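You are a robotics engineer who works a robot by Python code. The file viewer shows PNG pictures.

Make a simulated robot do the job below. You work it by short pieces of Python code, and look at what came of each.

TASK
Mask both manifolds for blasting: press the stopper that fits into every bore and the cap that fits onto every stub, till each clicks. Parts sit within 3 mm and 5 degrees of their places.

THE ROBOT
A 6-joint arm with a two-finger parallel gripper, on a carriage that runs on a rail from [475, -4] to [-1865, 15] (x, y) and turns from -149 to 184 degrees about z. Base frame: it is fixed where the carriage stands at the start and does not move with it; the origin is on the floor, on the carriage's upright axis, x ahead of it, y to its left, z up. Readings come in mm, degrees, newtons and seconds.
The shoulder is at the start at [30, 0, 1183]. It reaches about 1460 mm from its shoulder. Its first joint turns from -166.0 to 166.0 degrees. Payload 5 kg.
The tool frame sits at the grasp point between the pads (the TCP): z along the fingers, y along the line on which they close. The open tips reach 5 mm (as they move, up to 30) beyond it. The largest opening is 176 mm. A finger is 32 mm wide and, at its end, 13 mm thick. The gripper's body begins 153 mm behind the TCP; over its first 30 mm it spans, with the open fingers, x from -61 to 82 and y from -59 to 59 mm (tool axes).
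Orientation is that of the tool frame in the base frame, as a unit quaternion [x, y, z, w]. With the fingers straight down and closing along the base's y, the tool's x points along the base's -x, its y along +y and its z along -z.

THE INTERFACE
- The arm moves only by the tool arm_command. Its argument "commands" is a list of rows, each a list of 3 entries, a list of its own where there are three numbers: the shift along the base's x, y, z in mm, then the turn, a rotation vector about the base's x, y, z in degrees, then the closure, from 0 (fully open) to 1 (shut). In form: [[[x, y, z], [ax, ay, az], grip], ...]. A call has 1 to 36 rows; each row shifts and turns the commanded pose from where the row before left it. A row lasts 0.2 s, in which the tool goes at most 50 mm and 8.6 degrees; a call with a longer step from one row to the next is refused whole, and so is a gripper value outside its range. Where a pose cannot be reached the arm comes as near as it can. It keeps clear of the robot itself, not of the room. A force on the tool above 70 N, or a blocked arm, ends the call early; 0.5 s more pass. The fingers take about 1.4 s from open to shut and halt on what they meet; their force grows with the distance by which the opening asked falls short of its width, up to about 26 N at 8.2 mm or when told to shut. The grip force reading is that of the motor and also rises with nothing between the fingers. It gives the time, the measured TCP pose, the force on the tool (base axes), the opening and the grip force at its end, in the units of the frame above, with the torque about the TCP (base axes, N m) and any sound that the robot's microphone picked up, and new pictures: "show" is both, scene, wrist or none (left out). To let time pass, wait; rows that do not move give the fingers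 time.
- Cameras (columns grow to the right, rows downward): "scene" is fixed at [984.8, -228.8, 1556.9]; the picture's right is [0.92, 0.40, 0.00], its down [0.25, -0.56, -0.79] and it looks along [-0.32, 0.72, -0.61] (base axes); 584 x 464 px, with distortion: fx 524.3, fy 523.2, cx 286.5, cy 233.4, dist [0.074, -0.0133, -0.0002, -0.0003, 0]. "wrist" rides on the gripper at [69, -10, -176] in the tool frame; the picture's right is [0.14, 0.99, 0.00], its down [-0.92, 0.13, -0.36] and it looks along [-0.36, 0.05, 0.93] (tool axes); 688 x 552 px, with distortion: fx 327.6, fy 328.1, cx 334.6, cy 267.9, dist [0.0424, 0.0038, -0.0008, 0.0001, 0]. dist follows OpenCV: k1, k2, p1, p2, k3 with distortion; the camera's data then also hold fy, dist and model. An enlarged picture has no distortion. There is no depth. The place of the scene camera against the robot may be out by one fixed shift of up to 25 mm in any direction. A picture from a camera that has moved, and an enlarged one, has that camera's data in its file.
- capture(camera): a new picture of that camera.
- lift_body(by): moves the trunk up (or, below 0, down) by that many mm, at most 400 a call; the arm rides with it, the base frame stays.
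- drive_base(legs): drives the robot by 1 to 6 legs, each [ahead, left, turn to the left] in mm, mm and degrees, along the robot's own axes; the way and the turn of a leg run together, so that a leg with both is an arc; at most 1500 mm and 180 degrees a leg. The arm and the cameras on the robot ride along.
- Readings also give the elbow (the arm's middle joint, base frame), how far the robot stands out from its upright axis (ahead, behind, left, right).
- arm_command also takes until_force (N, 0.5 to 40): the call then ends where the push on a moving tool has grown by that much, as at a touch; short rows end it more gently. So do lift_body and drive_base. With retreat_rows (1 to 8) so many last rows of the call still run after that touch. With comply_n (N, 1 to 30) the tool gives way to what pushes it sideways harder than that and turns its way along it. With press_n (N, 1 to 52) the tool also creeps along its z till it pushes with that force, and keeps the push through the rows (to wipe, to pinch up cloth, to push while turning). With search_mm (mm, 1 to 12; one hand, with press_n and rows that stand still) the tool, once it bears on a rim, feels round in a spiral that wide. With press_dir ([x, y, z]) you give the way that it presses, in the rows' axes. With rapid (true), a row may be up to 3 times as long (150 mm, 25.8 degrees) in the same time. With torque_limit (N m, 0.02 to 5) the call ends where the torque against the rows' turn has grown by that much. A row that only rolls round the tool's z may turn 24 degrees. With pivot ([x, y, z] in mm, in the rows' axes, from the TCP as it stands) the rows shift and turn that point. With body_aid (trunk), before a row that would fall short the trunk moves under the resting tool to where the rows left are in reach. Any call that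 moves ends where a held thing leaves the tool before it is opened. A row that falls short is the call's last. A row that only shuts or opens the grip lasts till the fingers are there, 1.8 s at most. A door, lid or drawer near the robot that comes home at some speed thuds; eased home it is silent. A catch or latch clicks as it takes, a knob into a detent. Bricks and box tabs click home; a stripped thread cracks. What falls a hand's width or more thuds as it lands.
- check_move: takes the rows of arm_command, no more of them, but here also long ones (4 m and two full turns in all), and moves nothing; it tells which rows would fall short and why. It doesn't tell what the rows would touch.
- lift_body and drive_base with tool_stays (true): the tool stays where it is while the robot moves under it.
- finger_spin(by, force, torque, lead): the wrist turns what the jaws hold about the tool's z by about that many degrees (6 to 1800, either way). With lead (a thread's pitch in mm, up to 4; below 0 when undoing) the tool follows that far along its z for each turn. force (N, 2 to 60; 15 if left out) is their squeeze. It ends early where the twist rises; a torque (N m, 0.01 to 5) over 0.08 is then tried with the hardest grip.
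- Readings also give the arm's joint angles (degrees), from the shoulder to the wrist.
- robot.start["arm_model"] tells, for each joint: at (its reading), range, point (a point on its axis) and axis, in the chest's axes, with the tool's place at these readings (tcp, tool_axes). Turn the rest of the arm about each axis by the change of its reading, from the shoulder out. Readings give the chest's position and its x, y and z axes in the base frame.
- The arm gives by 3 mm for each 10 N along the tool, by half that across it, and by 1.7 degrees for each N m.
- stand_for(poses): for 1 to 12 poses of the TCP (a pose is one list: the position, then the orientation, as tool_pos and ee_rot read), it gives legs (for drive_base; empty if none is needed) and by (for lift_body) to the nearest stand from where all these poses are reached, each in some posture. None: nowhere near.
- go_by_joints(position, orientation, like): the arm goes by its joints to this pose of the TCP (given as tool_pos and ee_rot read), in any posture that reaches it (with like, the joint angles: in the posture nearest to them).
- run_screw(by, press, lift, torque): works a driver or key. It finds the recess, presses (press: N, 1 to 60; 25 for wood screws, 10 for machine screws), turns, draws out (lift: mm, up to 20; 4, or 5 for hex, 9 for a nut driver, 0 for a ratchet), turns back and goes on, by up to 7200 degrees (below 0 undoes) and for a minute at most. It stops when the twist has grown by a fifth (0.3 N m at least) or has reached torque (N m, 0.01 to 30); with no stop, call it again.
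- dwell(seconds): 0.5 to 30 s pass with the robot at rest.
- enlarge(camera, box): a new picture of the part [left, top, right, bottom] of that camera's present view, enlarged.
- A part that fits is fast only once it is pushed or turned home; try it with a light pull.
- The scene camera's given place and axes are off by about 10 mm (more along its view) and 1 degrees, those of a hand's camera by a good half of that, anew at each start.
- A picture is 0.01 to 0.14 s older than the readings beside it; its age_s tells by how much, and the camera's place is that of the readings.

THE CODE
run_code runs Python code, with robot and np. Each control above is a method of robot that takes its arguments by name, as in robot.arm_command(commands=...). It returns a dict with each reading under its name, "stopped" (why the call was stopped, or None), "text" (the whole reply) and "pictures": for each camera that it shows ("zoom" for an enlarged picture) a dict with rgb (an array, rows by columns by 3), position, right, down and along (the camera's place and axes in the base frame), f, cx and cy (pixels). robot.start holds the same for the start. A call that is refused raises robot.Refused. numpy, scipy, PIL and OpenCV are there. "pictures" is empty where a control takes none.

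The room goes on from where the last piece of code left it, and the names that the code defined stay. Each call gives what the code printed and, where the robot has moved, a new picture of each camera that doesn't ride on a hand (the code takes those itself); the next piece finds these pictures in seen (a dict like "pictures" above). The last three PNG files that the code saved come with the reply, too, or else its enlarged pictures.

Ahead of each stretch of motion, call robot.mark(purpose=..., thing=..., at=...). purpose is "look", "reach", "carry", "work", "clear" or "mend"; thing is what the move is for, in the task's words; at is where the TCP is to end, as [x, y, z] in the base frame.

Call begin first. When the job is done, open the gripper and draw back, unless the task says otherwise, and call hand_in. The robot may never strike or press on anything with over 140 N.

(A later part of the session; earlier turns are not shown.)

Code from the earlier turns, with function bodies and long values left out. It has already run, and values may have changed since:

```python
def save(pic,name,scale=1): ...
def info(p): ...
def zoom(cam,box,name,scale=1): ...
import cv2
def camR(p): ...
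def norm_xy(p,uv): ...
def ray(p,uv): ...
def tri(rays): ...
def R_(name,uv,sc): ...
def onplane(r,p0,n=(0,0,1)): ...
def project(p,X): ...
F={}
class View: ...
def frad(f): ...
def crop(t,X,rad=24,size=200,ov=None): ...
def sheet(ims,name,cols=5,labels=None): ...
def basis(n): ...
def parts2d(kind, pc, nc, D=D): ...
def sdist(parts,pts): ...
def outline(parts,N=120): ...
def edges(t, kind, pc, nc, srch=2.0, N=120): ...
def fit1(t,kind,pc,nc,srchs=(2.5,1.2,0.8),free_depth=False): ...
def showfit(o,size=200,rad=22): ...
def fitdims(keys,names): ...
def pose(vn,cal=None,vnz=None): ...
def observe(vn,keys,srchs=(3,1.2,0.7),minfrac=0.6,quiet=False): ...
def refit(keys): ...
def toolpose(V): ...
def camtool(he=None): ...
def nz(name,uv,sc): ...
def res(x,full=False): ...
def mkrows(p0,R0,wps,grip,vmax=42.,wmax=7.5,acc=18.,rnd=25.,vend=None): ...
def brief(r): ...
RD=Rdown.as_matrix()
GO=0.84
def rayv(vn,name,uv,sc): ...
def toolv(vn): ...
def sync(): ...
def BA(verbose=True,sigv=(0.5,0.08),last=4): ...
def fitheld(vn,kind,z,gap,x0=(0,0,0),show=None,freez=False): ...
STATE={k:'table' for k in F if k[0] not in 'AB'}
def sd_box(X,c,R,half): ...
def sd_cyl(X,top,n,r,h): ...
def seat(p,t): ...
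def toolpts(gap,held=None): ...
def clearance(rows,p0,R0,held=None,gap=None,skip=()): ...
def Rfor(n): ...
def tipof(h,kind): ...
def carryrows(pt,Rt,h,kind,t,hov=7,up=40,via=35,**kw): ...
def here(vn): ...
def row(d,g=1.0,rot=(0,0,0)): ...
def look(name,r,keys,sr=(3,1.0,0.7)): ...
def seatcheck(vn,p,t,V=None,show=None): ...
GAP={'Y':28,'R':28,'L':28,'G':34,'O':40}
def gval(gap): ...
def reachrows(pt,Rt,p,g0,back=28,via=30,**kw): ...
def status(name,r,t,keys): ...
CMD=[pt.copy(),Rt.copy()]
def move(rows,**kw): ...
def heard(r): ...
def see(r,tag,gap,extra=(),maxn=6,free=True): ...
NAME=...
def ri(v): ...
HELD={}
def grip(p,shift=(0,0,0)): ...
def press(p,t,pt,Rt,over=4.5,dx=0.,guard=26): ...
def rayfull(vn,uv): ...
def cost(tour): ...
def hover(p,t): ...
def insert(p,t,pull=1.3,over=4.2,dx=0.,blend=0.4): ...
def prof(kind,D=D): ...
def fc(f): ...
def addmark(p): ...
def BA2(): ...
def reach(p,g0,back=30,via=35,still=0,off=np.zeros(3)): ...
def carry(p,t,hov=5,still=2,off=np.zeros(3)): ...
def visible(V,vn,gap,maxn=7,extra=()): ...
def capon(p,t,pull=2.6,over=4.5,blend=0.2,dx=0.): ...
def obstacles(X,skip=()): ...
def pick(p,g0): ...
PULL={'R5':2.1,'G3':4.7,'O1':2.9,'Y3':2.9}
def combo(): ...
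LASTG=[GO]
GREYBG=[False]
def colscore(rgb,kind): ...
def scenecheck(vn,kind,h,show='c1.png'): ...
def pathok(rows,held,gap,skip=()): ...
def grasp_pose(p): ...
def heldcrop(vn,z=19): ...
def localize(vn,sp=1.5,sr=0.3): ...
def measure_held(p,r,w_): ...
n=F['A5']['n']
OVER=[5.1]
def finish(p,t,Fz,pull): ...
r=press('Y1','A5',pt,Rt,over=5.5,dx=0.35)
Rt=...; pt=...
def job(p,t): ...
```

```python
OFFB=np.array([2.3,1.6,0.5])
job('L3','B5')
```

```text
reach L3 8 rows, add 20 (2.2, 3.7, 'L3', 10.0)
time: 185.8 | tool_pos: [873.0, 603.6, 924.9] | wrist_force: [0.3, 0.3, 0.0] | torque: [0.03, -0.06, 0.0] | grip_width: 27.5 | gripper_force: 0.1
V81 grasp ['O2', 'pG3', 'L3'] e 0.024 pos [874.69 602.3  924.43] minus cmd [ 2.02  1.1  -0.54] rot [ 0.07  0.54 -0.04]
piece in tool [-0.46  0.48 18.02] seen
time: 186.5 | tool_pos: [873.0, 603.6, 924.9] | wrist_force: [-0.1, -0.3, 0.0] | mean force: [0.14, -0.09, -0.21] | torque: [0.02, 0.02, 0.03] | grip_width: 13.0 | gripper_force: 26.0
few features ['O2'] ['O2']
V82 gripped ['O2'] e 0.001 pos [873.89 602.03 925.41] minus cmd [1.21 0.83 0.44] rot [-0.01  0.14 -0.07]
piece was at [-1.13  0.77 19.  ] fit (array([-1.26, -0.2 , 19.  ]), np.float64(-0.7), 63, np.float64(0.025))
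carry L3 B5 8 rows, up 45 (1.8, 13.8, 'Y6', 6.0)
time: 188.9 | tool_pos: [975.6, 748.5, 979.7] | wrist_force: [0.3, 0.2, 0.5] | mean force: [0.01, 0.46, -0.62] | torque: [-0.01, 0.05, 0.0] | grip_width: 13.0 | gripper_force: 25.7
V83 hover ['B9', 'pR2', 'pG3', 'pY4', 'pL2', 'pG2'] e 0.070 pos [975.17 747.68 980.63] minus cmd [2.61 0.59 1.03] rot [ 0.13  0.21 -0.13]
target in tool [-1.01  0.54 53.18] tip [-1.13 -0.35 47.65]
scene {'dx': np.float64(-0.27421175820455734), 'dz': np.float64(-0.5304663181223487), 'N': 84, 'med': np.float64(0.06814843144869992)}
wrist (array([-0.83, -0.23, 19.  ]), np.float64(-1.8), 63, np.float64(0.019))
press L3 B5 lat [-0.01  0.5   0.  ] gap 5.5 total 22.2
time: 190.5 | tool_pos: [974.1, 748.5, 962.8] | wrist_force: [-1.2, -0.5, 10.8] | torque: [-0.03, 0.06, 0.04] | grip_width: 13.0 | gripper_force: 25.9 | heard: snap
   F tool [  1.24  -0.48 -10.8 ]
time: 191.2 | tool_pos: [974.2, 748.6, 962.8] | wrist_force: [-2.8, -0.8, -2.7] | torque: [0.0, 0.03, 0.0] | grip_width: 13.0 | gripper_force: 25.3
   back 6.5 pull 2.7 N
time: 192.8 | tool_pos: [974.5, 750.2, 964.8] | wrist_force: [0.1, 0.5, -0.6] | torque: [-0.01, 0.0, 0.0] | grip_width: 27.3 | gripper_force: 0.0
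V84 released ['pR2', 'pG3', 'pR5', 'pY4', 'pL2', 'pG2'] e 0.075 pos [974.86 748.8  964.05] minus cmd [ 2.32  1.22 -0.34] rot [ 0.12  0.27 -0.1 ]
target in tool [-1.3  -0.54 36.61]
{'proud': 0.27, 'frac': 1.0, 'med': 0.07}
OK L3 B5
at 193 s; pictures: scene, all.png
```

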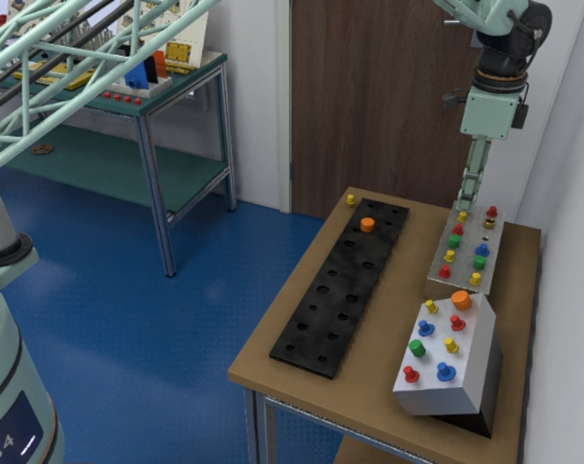

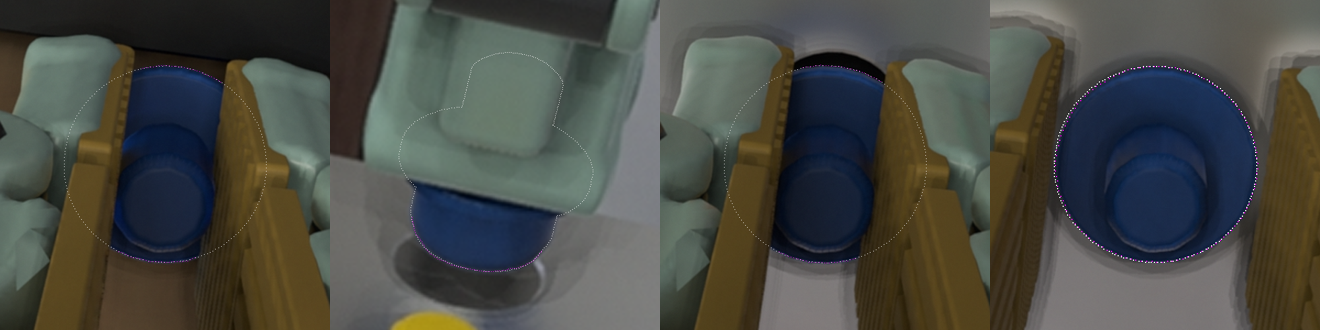

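```python
OFFB=np.array([2.3,1.2,0.5])
job('Y5','B9')
```

```text
reach Y5 10 rows, add 0 (2.5, 4.0, 'L3', 0.0)
time: 195.3 | tool_pos: [731.8, 732.2, 925.4] | wrist_force: [-0.5, 1.1, 0.4] | torque: [0.0, -0.01, -0.01] | grip_width: 27.3 | gripper_force: 0.0
few features ['Y5'] ['Y5']
V85 grasp ['Y5'] e 0.001 pos [732.95 732.27 926.64] minus cmd [2.38 1.55 1.64] rot [-0.03  0.2  -0.07]
piece in tool [ 0.01 -0.34 20.2 ] seen
time: 196.0 | tool_pos: [731.8, 732.2, 925.5] | wrist_force: [1.0, -0.2, -0.7] | mean force: [0.34, -0.31, -0.17] | torque: [-0.02, -0.02, -0.02] | grip_width: 12.7 | gripper_force: 25.6
few features [] []
V86 gripped [] e 0.000 pos [732.37 732.89 926.6 ] minus cmd [1.8  2.18 1.6 ] rot [ 0.05  0.26 -0.04]
piece was at [-0.59 -0.99 20.16] fit (array([ 0.14, -0.2 , 20.16]), np.float64(-0.62), 95, np.float64(0.039))
carry Y5 B9 12 rows, up 60 (1.5, 13.5, 'R2', 9.5)
time: 198.9 | tool_pos: [1028.0, 660.0, 981.4] | wrist_force: [0.3, -0.9, 0.6] | mean force: [0.3, 0.09, -0.71] | torque: [0.0, -0.01, 0.02] | grip_width: 12.7 | gripper_force: 25.4
V87 hover ['pG3', 'pR2', 'pY6', 'pY4', 'pR1', 'pL3', 'pG2'] e 0.058 pos [1028.01  658.38  980.75] minus cmd [3.3  1.33 0.  ] rot [ 0.16  0.06 -0.08]
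target in tool [ 0.83 -0.63 53.32] tip [-0.11 -0.35 48.81]
scene {'dx': np.float64(0.2556610877421786), 'dz': np.float64(-1.2295650644909453), 'N': 67, 'med': np.float64(0.12339940792165179)}
wrist (array([ 0.23, -0.22, 20.16]), np.float64(-2.86), 108, np.float64(0.026))
press Y5 B9 lat [-0.55 -0.22  0.  ] gap 4.5 total 21.2
time: 200.6 | tool_pos: [1025.9, 658.2, 963.6] | wrist_force: [2.3, 0.3, 5.1] | torque: [0.08, -0.15, 0.02] | grip_width: 12.7 | gripper_force: 25.6 | heard: snap
   F tool [-2.29  0.32 -5.1 ]
time: 201.3 | tool_pos: [1025.9, 658.2, 963.6] | wrist_force: [3.4, 0.7, 0.3] | torque: [0.01, -0.07, -0.04] | grip_width: 12.7 | gripper_force: 25.4
   back 3.6 pull -0.3 N
time: 202.7 | tool_pos: [1026.3, 659.0, 964.4] | wrist_force: [-0.4, 0.0, 0.1] | torque: [-0.03, -0.01, 0.01] | grip_width: 27.5 | gripper_force: 0.1
V88 released ['pG3', 'pR2', 'pY4', 'pY6', 'pR1', 'pL3'] e 0.043 pos [1026.54  657.8   964.14] minus cmd [2.38 0.97 0.5 ] rot [ 0.18 -0.07 -0.09]
target in tool [-0.54 -0.02 36.71]
{'proud': -0.27, 'frac': 1.0, 'med': 0.16}
OK Y5 B9
at 203 s; pictures: scene, all.png
```

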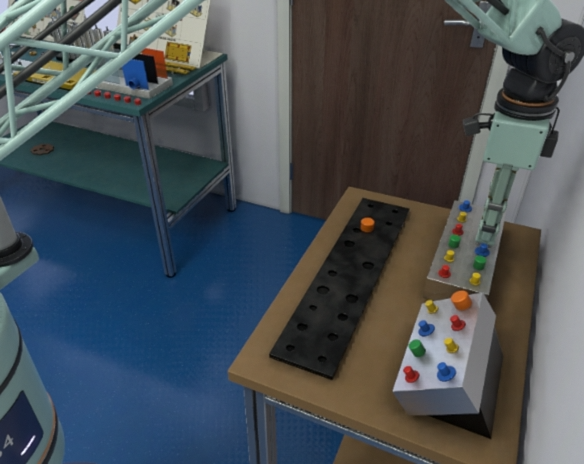

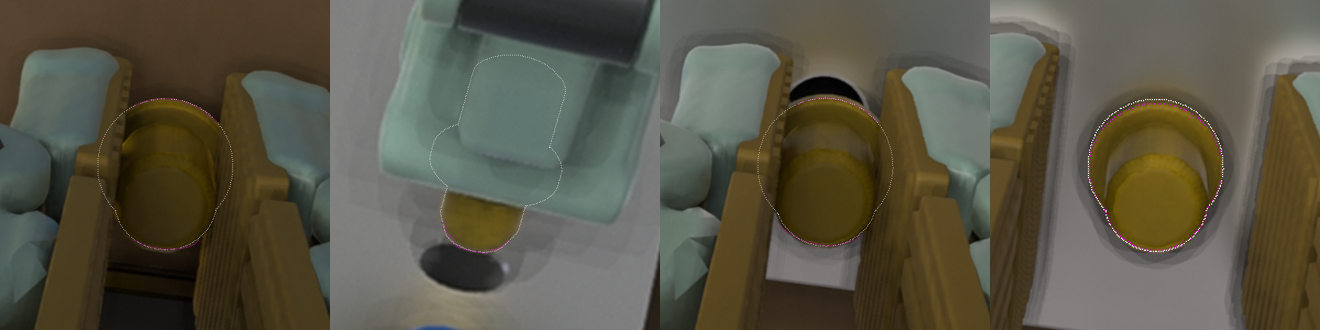

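```python
OFFB=np.array([2.4,1.2,0.5])
h=pick('O2',GO);hover('O2','B10');combo()
```

```text
reach O2 10 rows, add 10 (2.5, 14.5, 'G3', 4.2)
time: 205.1 | tool_pos: [797.3, 652.8, 925.9] | wrist_force: [-0.2, -0.3, 0.9] | torque: [0.06, 0.01, 0.01] | grip_width: 39.5 | gripper_force: 0.1
few features ['O2'] ['O2']
V89 grasp ['O2'] e 0.001 pos [797.06 652.43 925.36] minus cmd [3.22 1.94 0.64] rot [ 0.17 -0.11 -0.1 ]
piece in tool [ 0.86 -0.8  18.24] seen
time: 205.8 | tool_pos: [797.3, 652.9, 925.9] | wrist_force: [-1.1, 0.5, 0.2] | mean force: [-0.06, -0.03, 0.03] | torque: [-0.02, -0.01, -0.01] | grip_width: 26.9 | gripper_force: 25.4
few features [] []
V90 gripped [] e 0.000 pos [796.54 653.52 925.22] minus cmd [2.71 3.04 0.51] rot [ 0.29 -0.06 -0.07]
piece was at [ 0.32 -1.93 18.1 ] fit (array([ 0.8 , -0.44, 18.1 ]), np.float64(1.03), 147, np.float64(0.029))
carry O2 B10 9 rows, up 35 (0.9, 12.9, 'Y6', 6.2)
time: 208.2 | tool_pos: [1025.9, 703.9, 981.4] | wrist_force: [0.5, 0.1, -0.5] | mean force: [0.23, 0.23, -0.81] | torque: [-0.01, 0.01, -0.02] | grip_width: 26.9 | gripper_force: 26.0
V91 hover ['pY6', 'pR2', 'pG3', 'pL3', 'pY4', 'pR1', 'pL2'] e 0.044 pos [1026.39  703.69  981.19] minus cmd [ 0.56  1.71 -0.27] rot [ 0.19 -0.01 -0.08]
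target in tool [-1.04 -0.99 40.89] tip [ 0.8  -0.35 36.66]
scene None
wrist (array([ 1.08, -0.12, 18.1 ]), np.float64(-16.04), 110, np.float64(0.068))
at 208 s; pictures: scene, all.png
```

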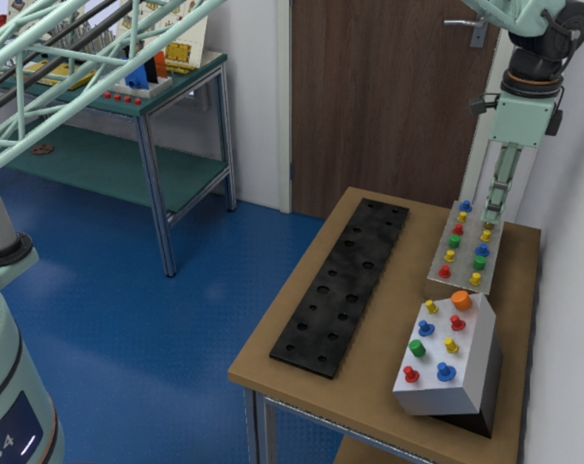

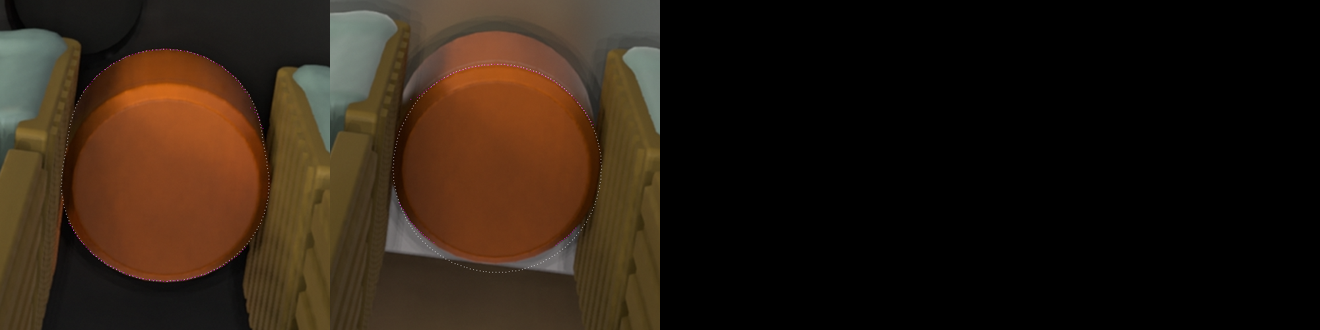

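```python
a=heldcrop(HELD['vn'],18);b=heldcrop(HELD['hv'],18)
sheet([a,b,(a//2+b//2)],'c1.png',3)
zoom('scene',[440,185,537,262],'s1',1.4)
```

```text
s1 (462, 584, 3) 3157.6 -910.2 290.2
at 208 s; pictures: c1.png, s1.png
```

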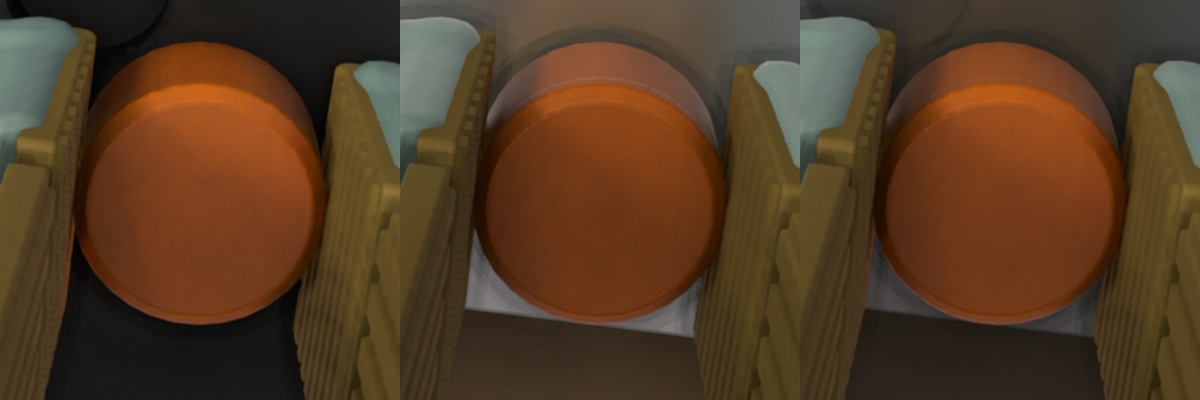

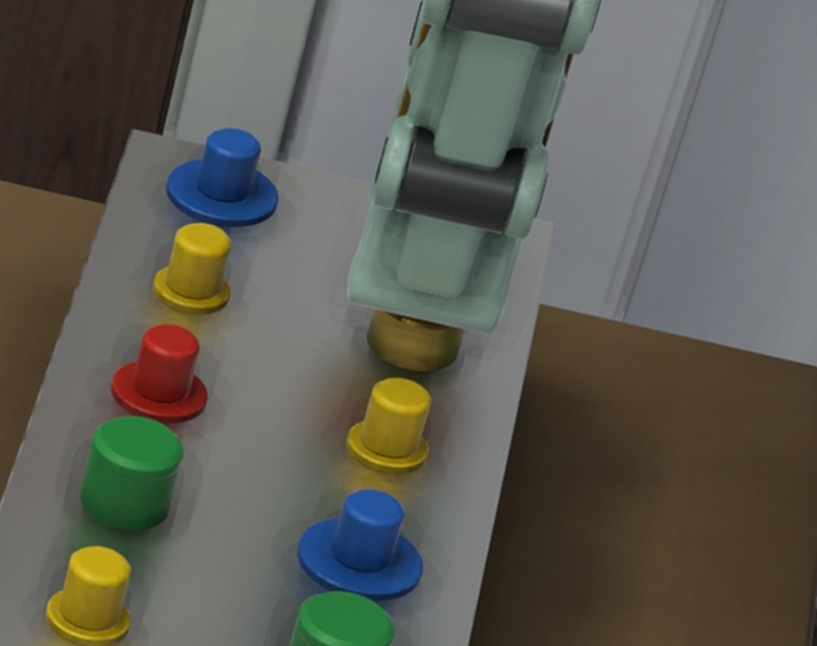

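```python
GAP['O']=37;OVER[0]=5.6
r,ok=capon('O2','B10',pull=2.2,over=5.4,blend=0.45);print(ok);combo()
if ok: addmark('O2')
```

```text
cap O2 B10 lat [ 1.01 -0.3   0.  ] gap 4.2
time: 209.4 | tool_pos: [1027.6, 705.2, 973.7] | wrist_force: [-0.2, -0.2, 1.1] | torque: [-0.01, 0.0, 0.06] | grip_width: 26.9 | gripper_force: 25.8
   F tool [ 0.2 -0.2 -1.1]
time: 210.5 | tool_pos: [1027.5, 704.2, 964.0] | wrist_force: [-4.1, 0.3, 8.6] | torque: [-0.04, 0.02, -0.03] | grip_width: 26.9 | gripper_force: 25.5 | heard: snap
   F tool [ 4.1   0.32 -8.6 ]
time: 211.1 | tool_pos: [1027.5, 704.1, 964.0] | wrist_force: [-0.1, 4.5, -1.6] | torque: [0.07, 0.02, -0.06] | grip_width: 26.9 | gripper_force: 25.4
   back 5.4 pull 1.6 N
time: 212.9 | tool_pos: [1027.4, 703.9, 964.0] | wrist_force: [0.2, -0.2, 0.5] | torque: [-0.02, -0.02, 0.03] | grip_width: 37.1 | gripper_force: 0.0
V92 released ['pY6', 'pR2', 'pG3', 'pL3', 'pY4', 'pL2'] e 0.038 pos [1028.69  702.83  964.28] minus cmd [ 1.86  1.14 -0.18] rot [ 0.16  0.13 -0.16]
target in tool [ 1.21 -0.06 23.98]
{'proud': 0.61, 'frac': 0.6, 'med': 0.08}
True
at 213 s; pictures: scene, all.png
```

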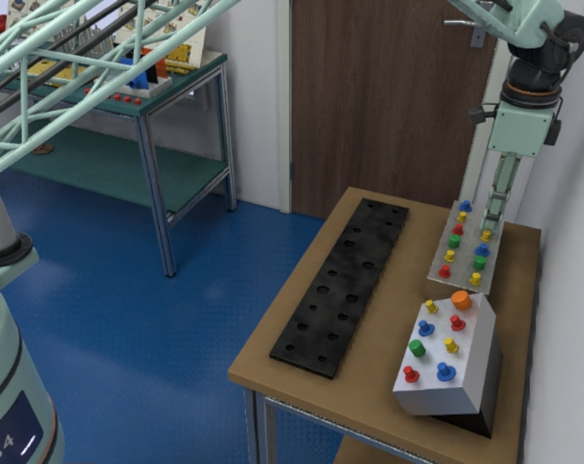

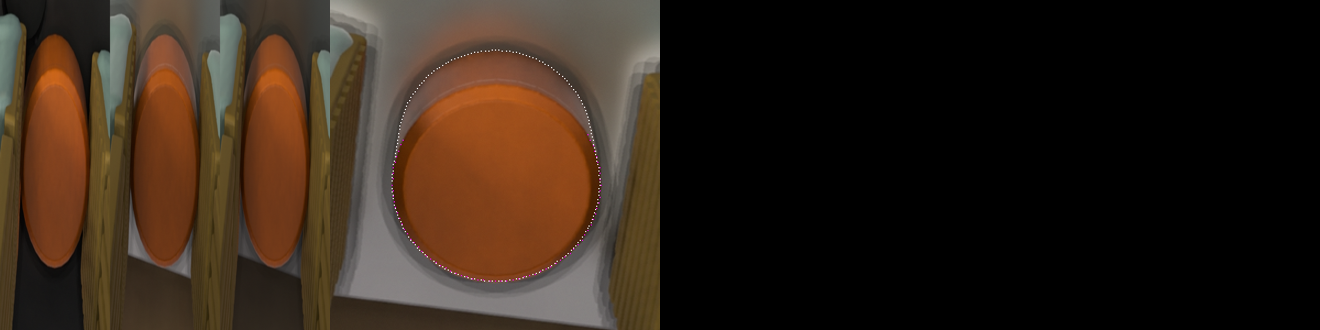

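```python
tg=np.array([860.,660.,1130.]);g0=gval(37)
rows=mkrows(CMD[0],CMD[1],[(CMD[0]+[0,0,70],CMD[1]),(tg,RD)],lambda s:g0 if s<0.3 else 0.0)
print(pathok(rows,None,None),robot.check_move(commands=rows)['text'],[w_[2] for w_ in rows])
robot.mark(purpose='clear',thing='masked manifolds',at=ri(tg))
r=move(rows)
Vs=View('scene');ims=[];labs=[]
for p,t in sorted(STATE.items(),key=lambda kv:(kv[1][0],int(kv[1][1:]))):
    GREYBG[0]=True;s_=seatcheck('S',p,t,V=Vs);GREYBG[0]=False
    print(t,F[t]['kind'],p,{k:v for k,v in s_.items() if k!='im'},'pull',PULL.get(p))
    ims.append(cv2.resize(s_['im'],(240,240)));labs.append(t+' '+p)
sheet(ims,'final.png',5,labs)
zoom('scene',[370,185,550,445],'fin2',1.8)
save(robot.capture(camera='wrist')['pictures']['wrist'],'fin3.png',1.4)
```

```text
(3.5, 5.0, 'R5', 0.0) every row is in reach [0.79, 0.79, 0.79, 0.0, 0.0, 0.0, 0.0, 0.0, 0.0]
time: 215.2 | tool_pos: [860.9, 660.9, 1128.9] | wrist_force: [0.0, 0.2, 0.3] | torque: [-0.04, 0.02, -0.03] | grip_width: 176.1 | gripper_force: 0.0
A0 hM R3 {'proud': -0.27, 'frac': 0.99, 'med': 0.05} pull 3.6
A1 sS G1 {'proud': 0.37, 'frac': 0.9, 'med': 0.14} pull 2.0
A2 hL L4 {'proud': -0.16, 'frac': 0.88, 'med': 0.05} pull 1.8
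A3 hS Y3 {'proud': -0.19, 'frac': 0.74, 'med': 0.06} pull 2.9
A4 hL L1 {'proud': -0.18, 'frac': 0.88, 'med': 0.04} pull 2.9
A5 hS Y1 {'proud': -0.16, 'frac': 0.86, 'med': 0.05} pull None
A6 hM R4 {'proud': -0.14, 'frac': 1.0, 'med': 0.06} pull None
A7 sL O1 {'proud': 0.49, 'frac': 0.74, 'med': 0.09} pull 2.9
B0 hM R1 {'proud': -0.15, 'frac': 0.96, 'med': 0.07} pull 2.1
B1 hS Y4 {'proud': -0.03, 'frac': 0.81, 'med': 0.11} pull 5.4
B2 sS G3 {'proud': 0.52, 'frac': 0.83, 'med': 0.18} pull 4.7
B3 hM R2 {'proud': -0.19, 'frac': 0.99, 'med': 0.1} pull None
B4 hS Y6 {'proud': -0.07, 'frac': 0.8, 'med': 0.14} pull None
B5 hL L3 {'proud': -0.21, 'frac': 0.98, 'med': 0.07} pull 2.7
B6 hS Y2 {'proud': 0.02, 'frac': 0.83, 'med': 0.18} pull 7.7
B7 sS G2 {'proud': 0.36, 'frac': 0.88, 'med': 0.18} pull 1.9
B8 hL L2 {'proud': -0.23, 'frac': 0.9, 'med': 0.1} pull 2.7
B9 hS Y5 {'proud': -0.23, 'frac': 0.59, 'med': 0.19} pull -0.3
B10 sL O2 {'proud': 0.73, 'frac': 0.61, 'med': 0.17} pull 1.6
B11 hM R5 {'proud': -0.18, 'frac': 0.8, 'med': 0.1} pull 2.1
fin2 (462, 584, 3) 940.0 59.6 86.6
at 215 s; pictures: scene, final.png, fin2.png, fin3.png
```

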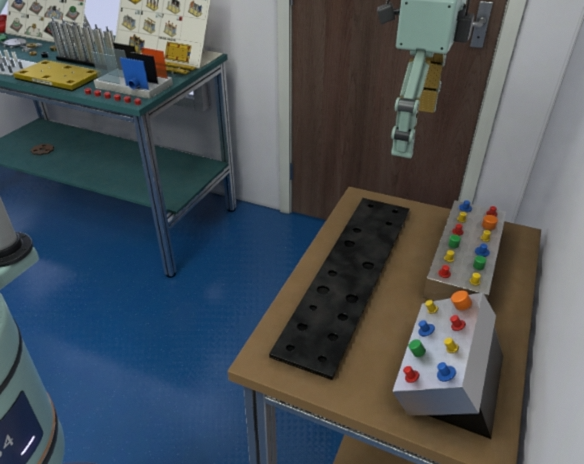

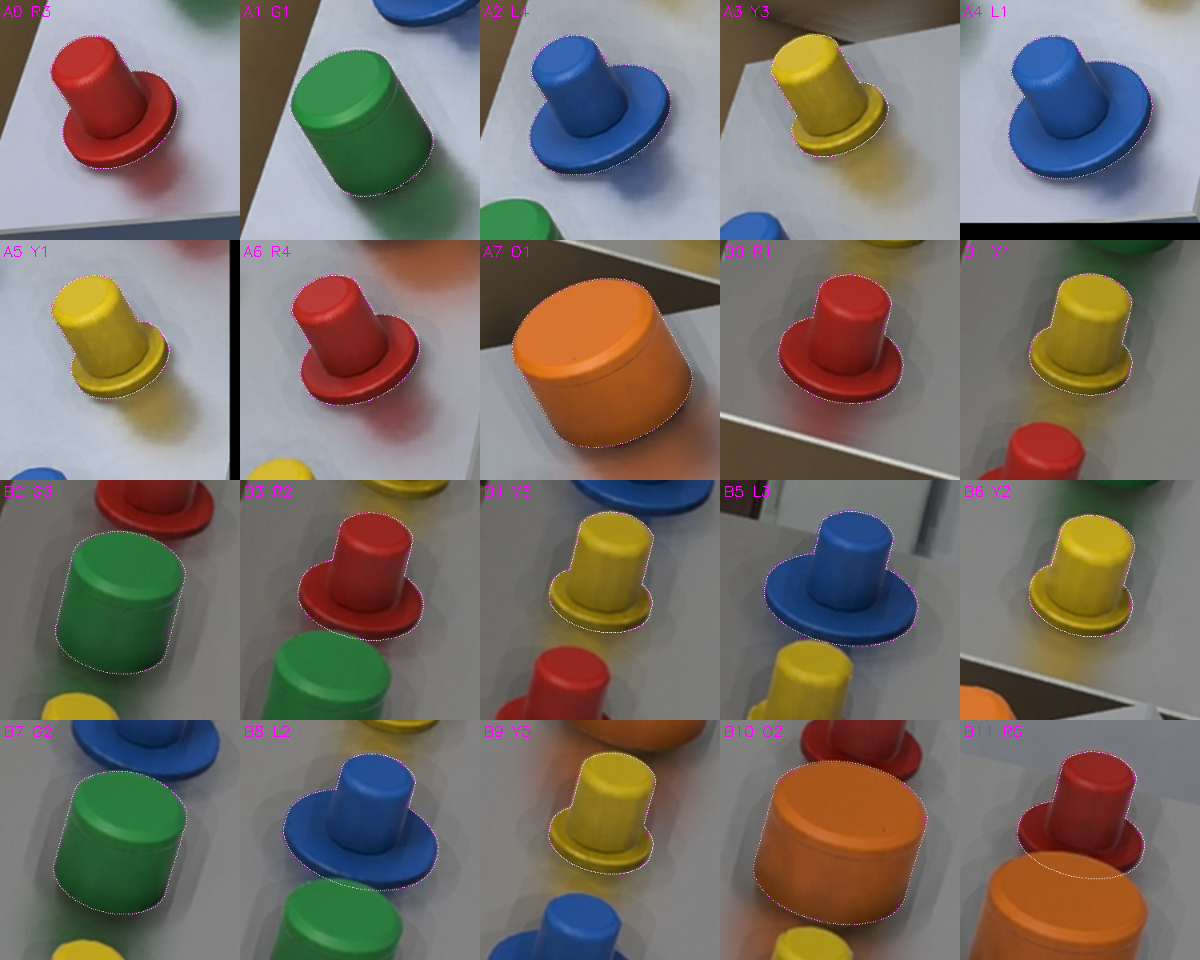

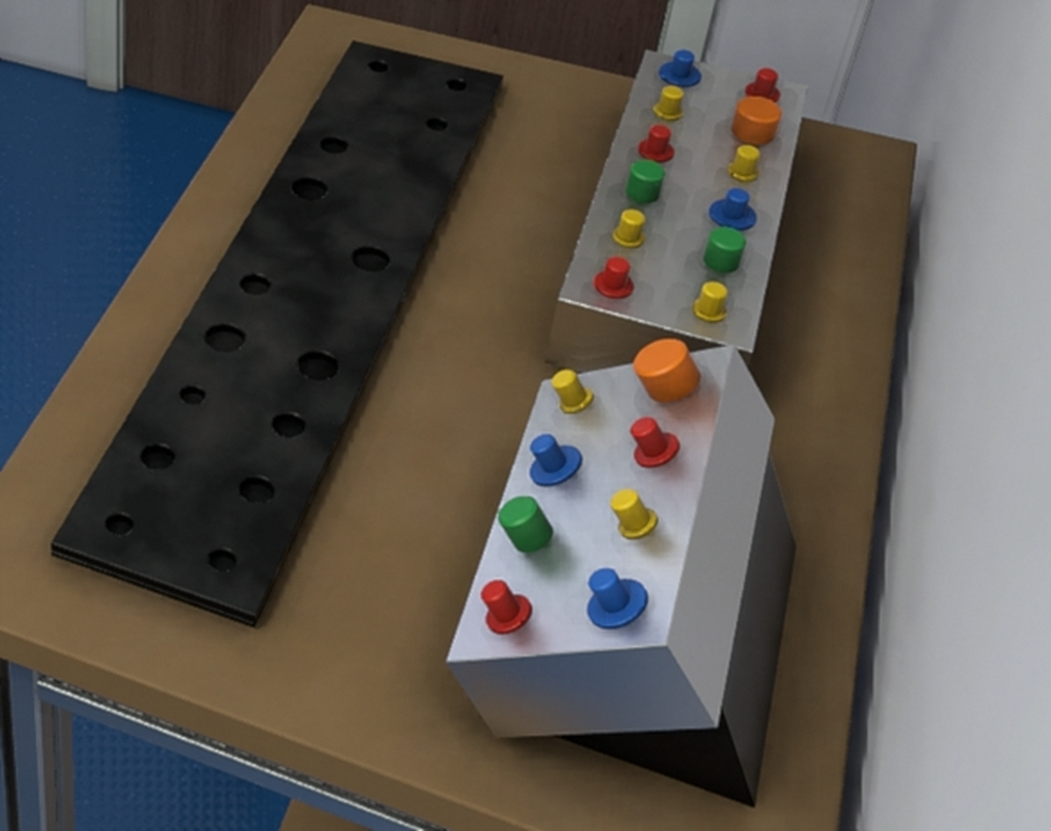

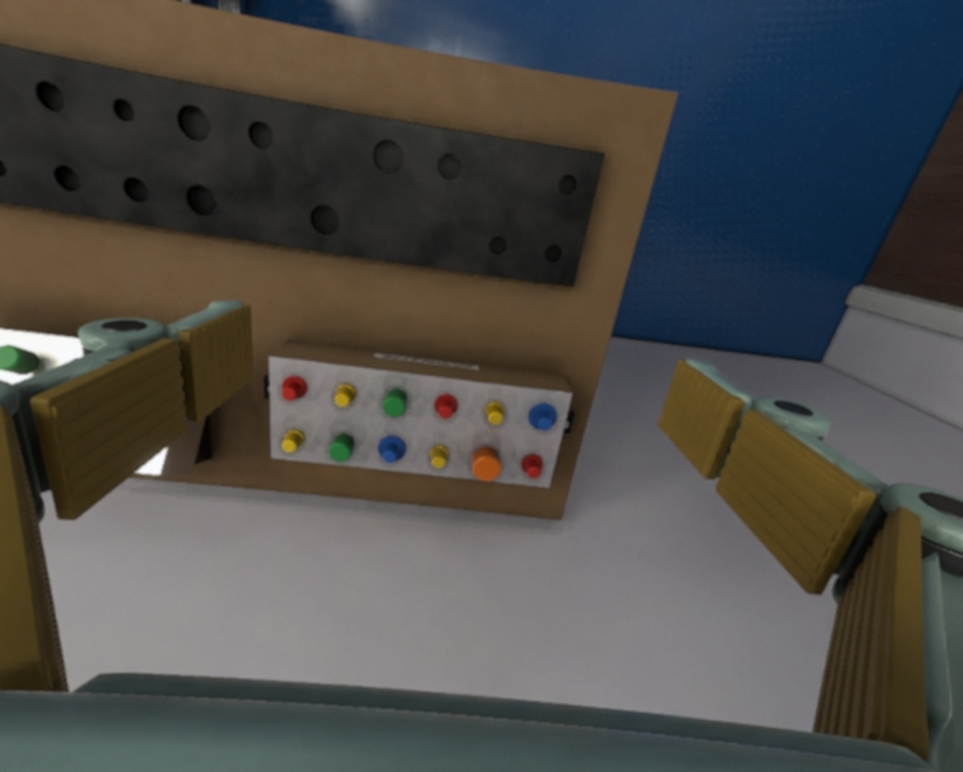

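Request:
hand_in()

```text
Handed in.
```

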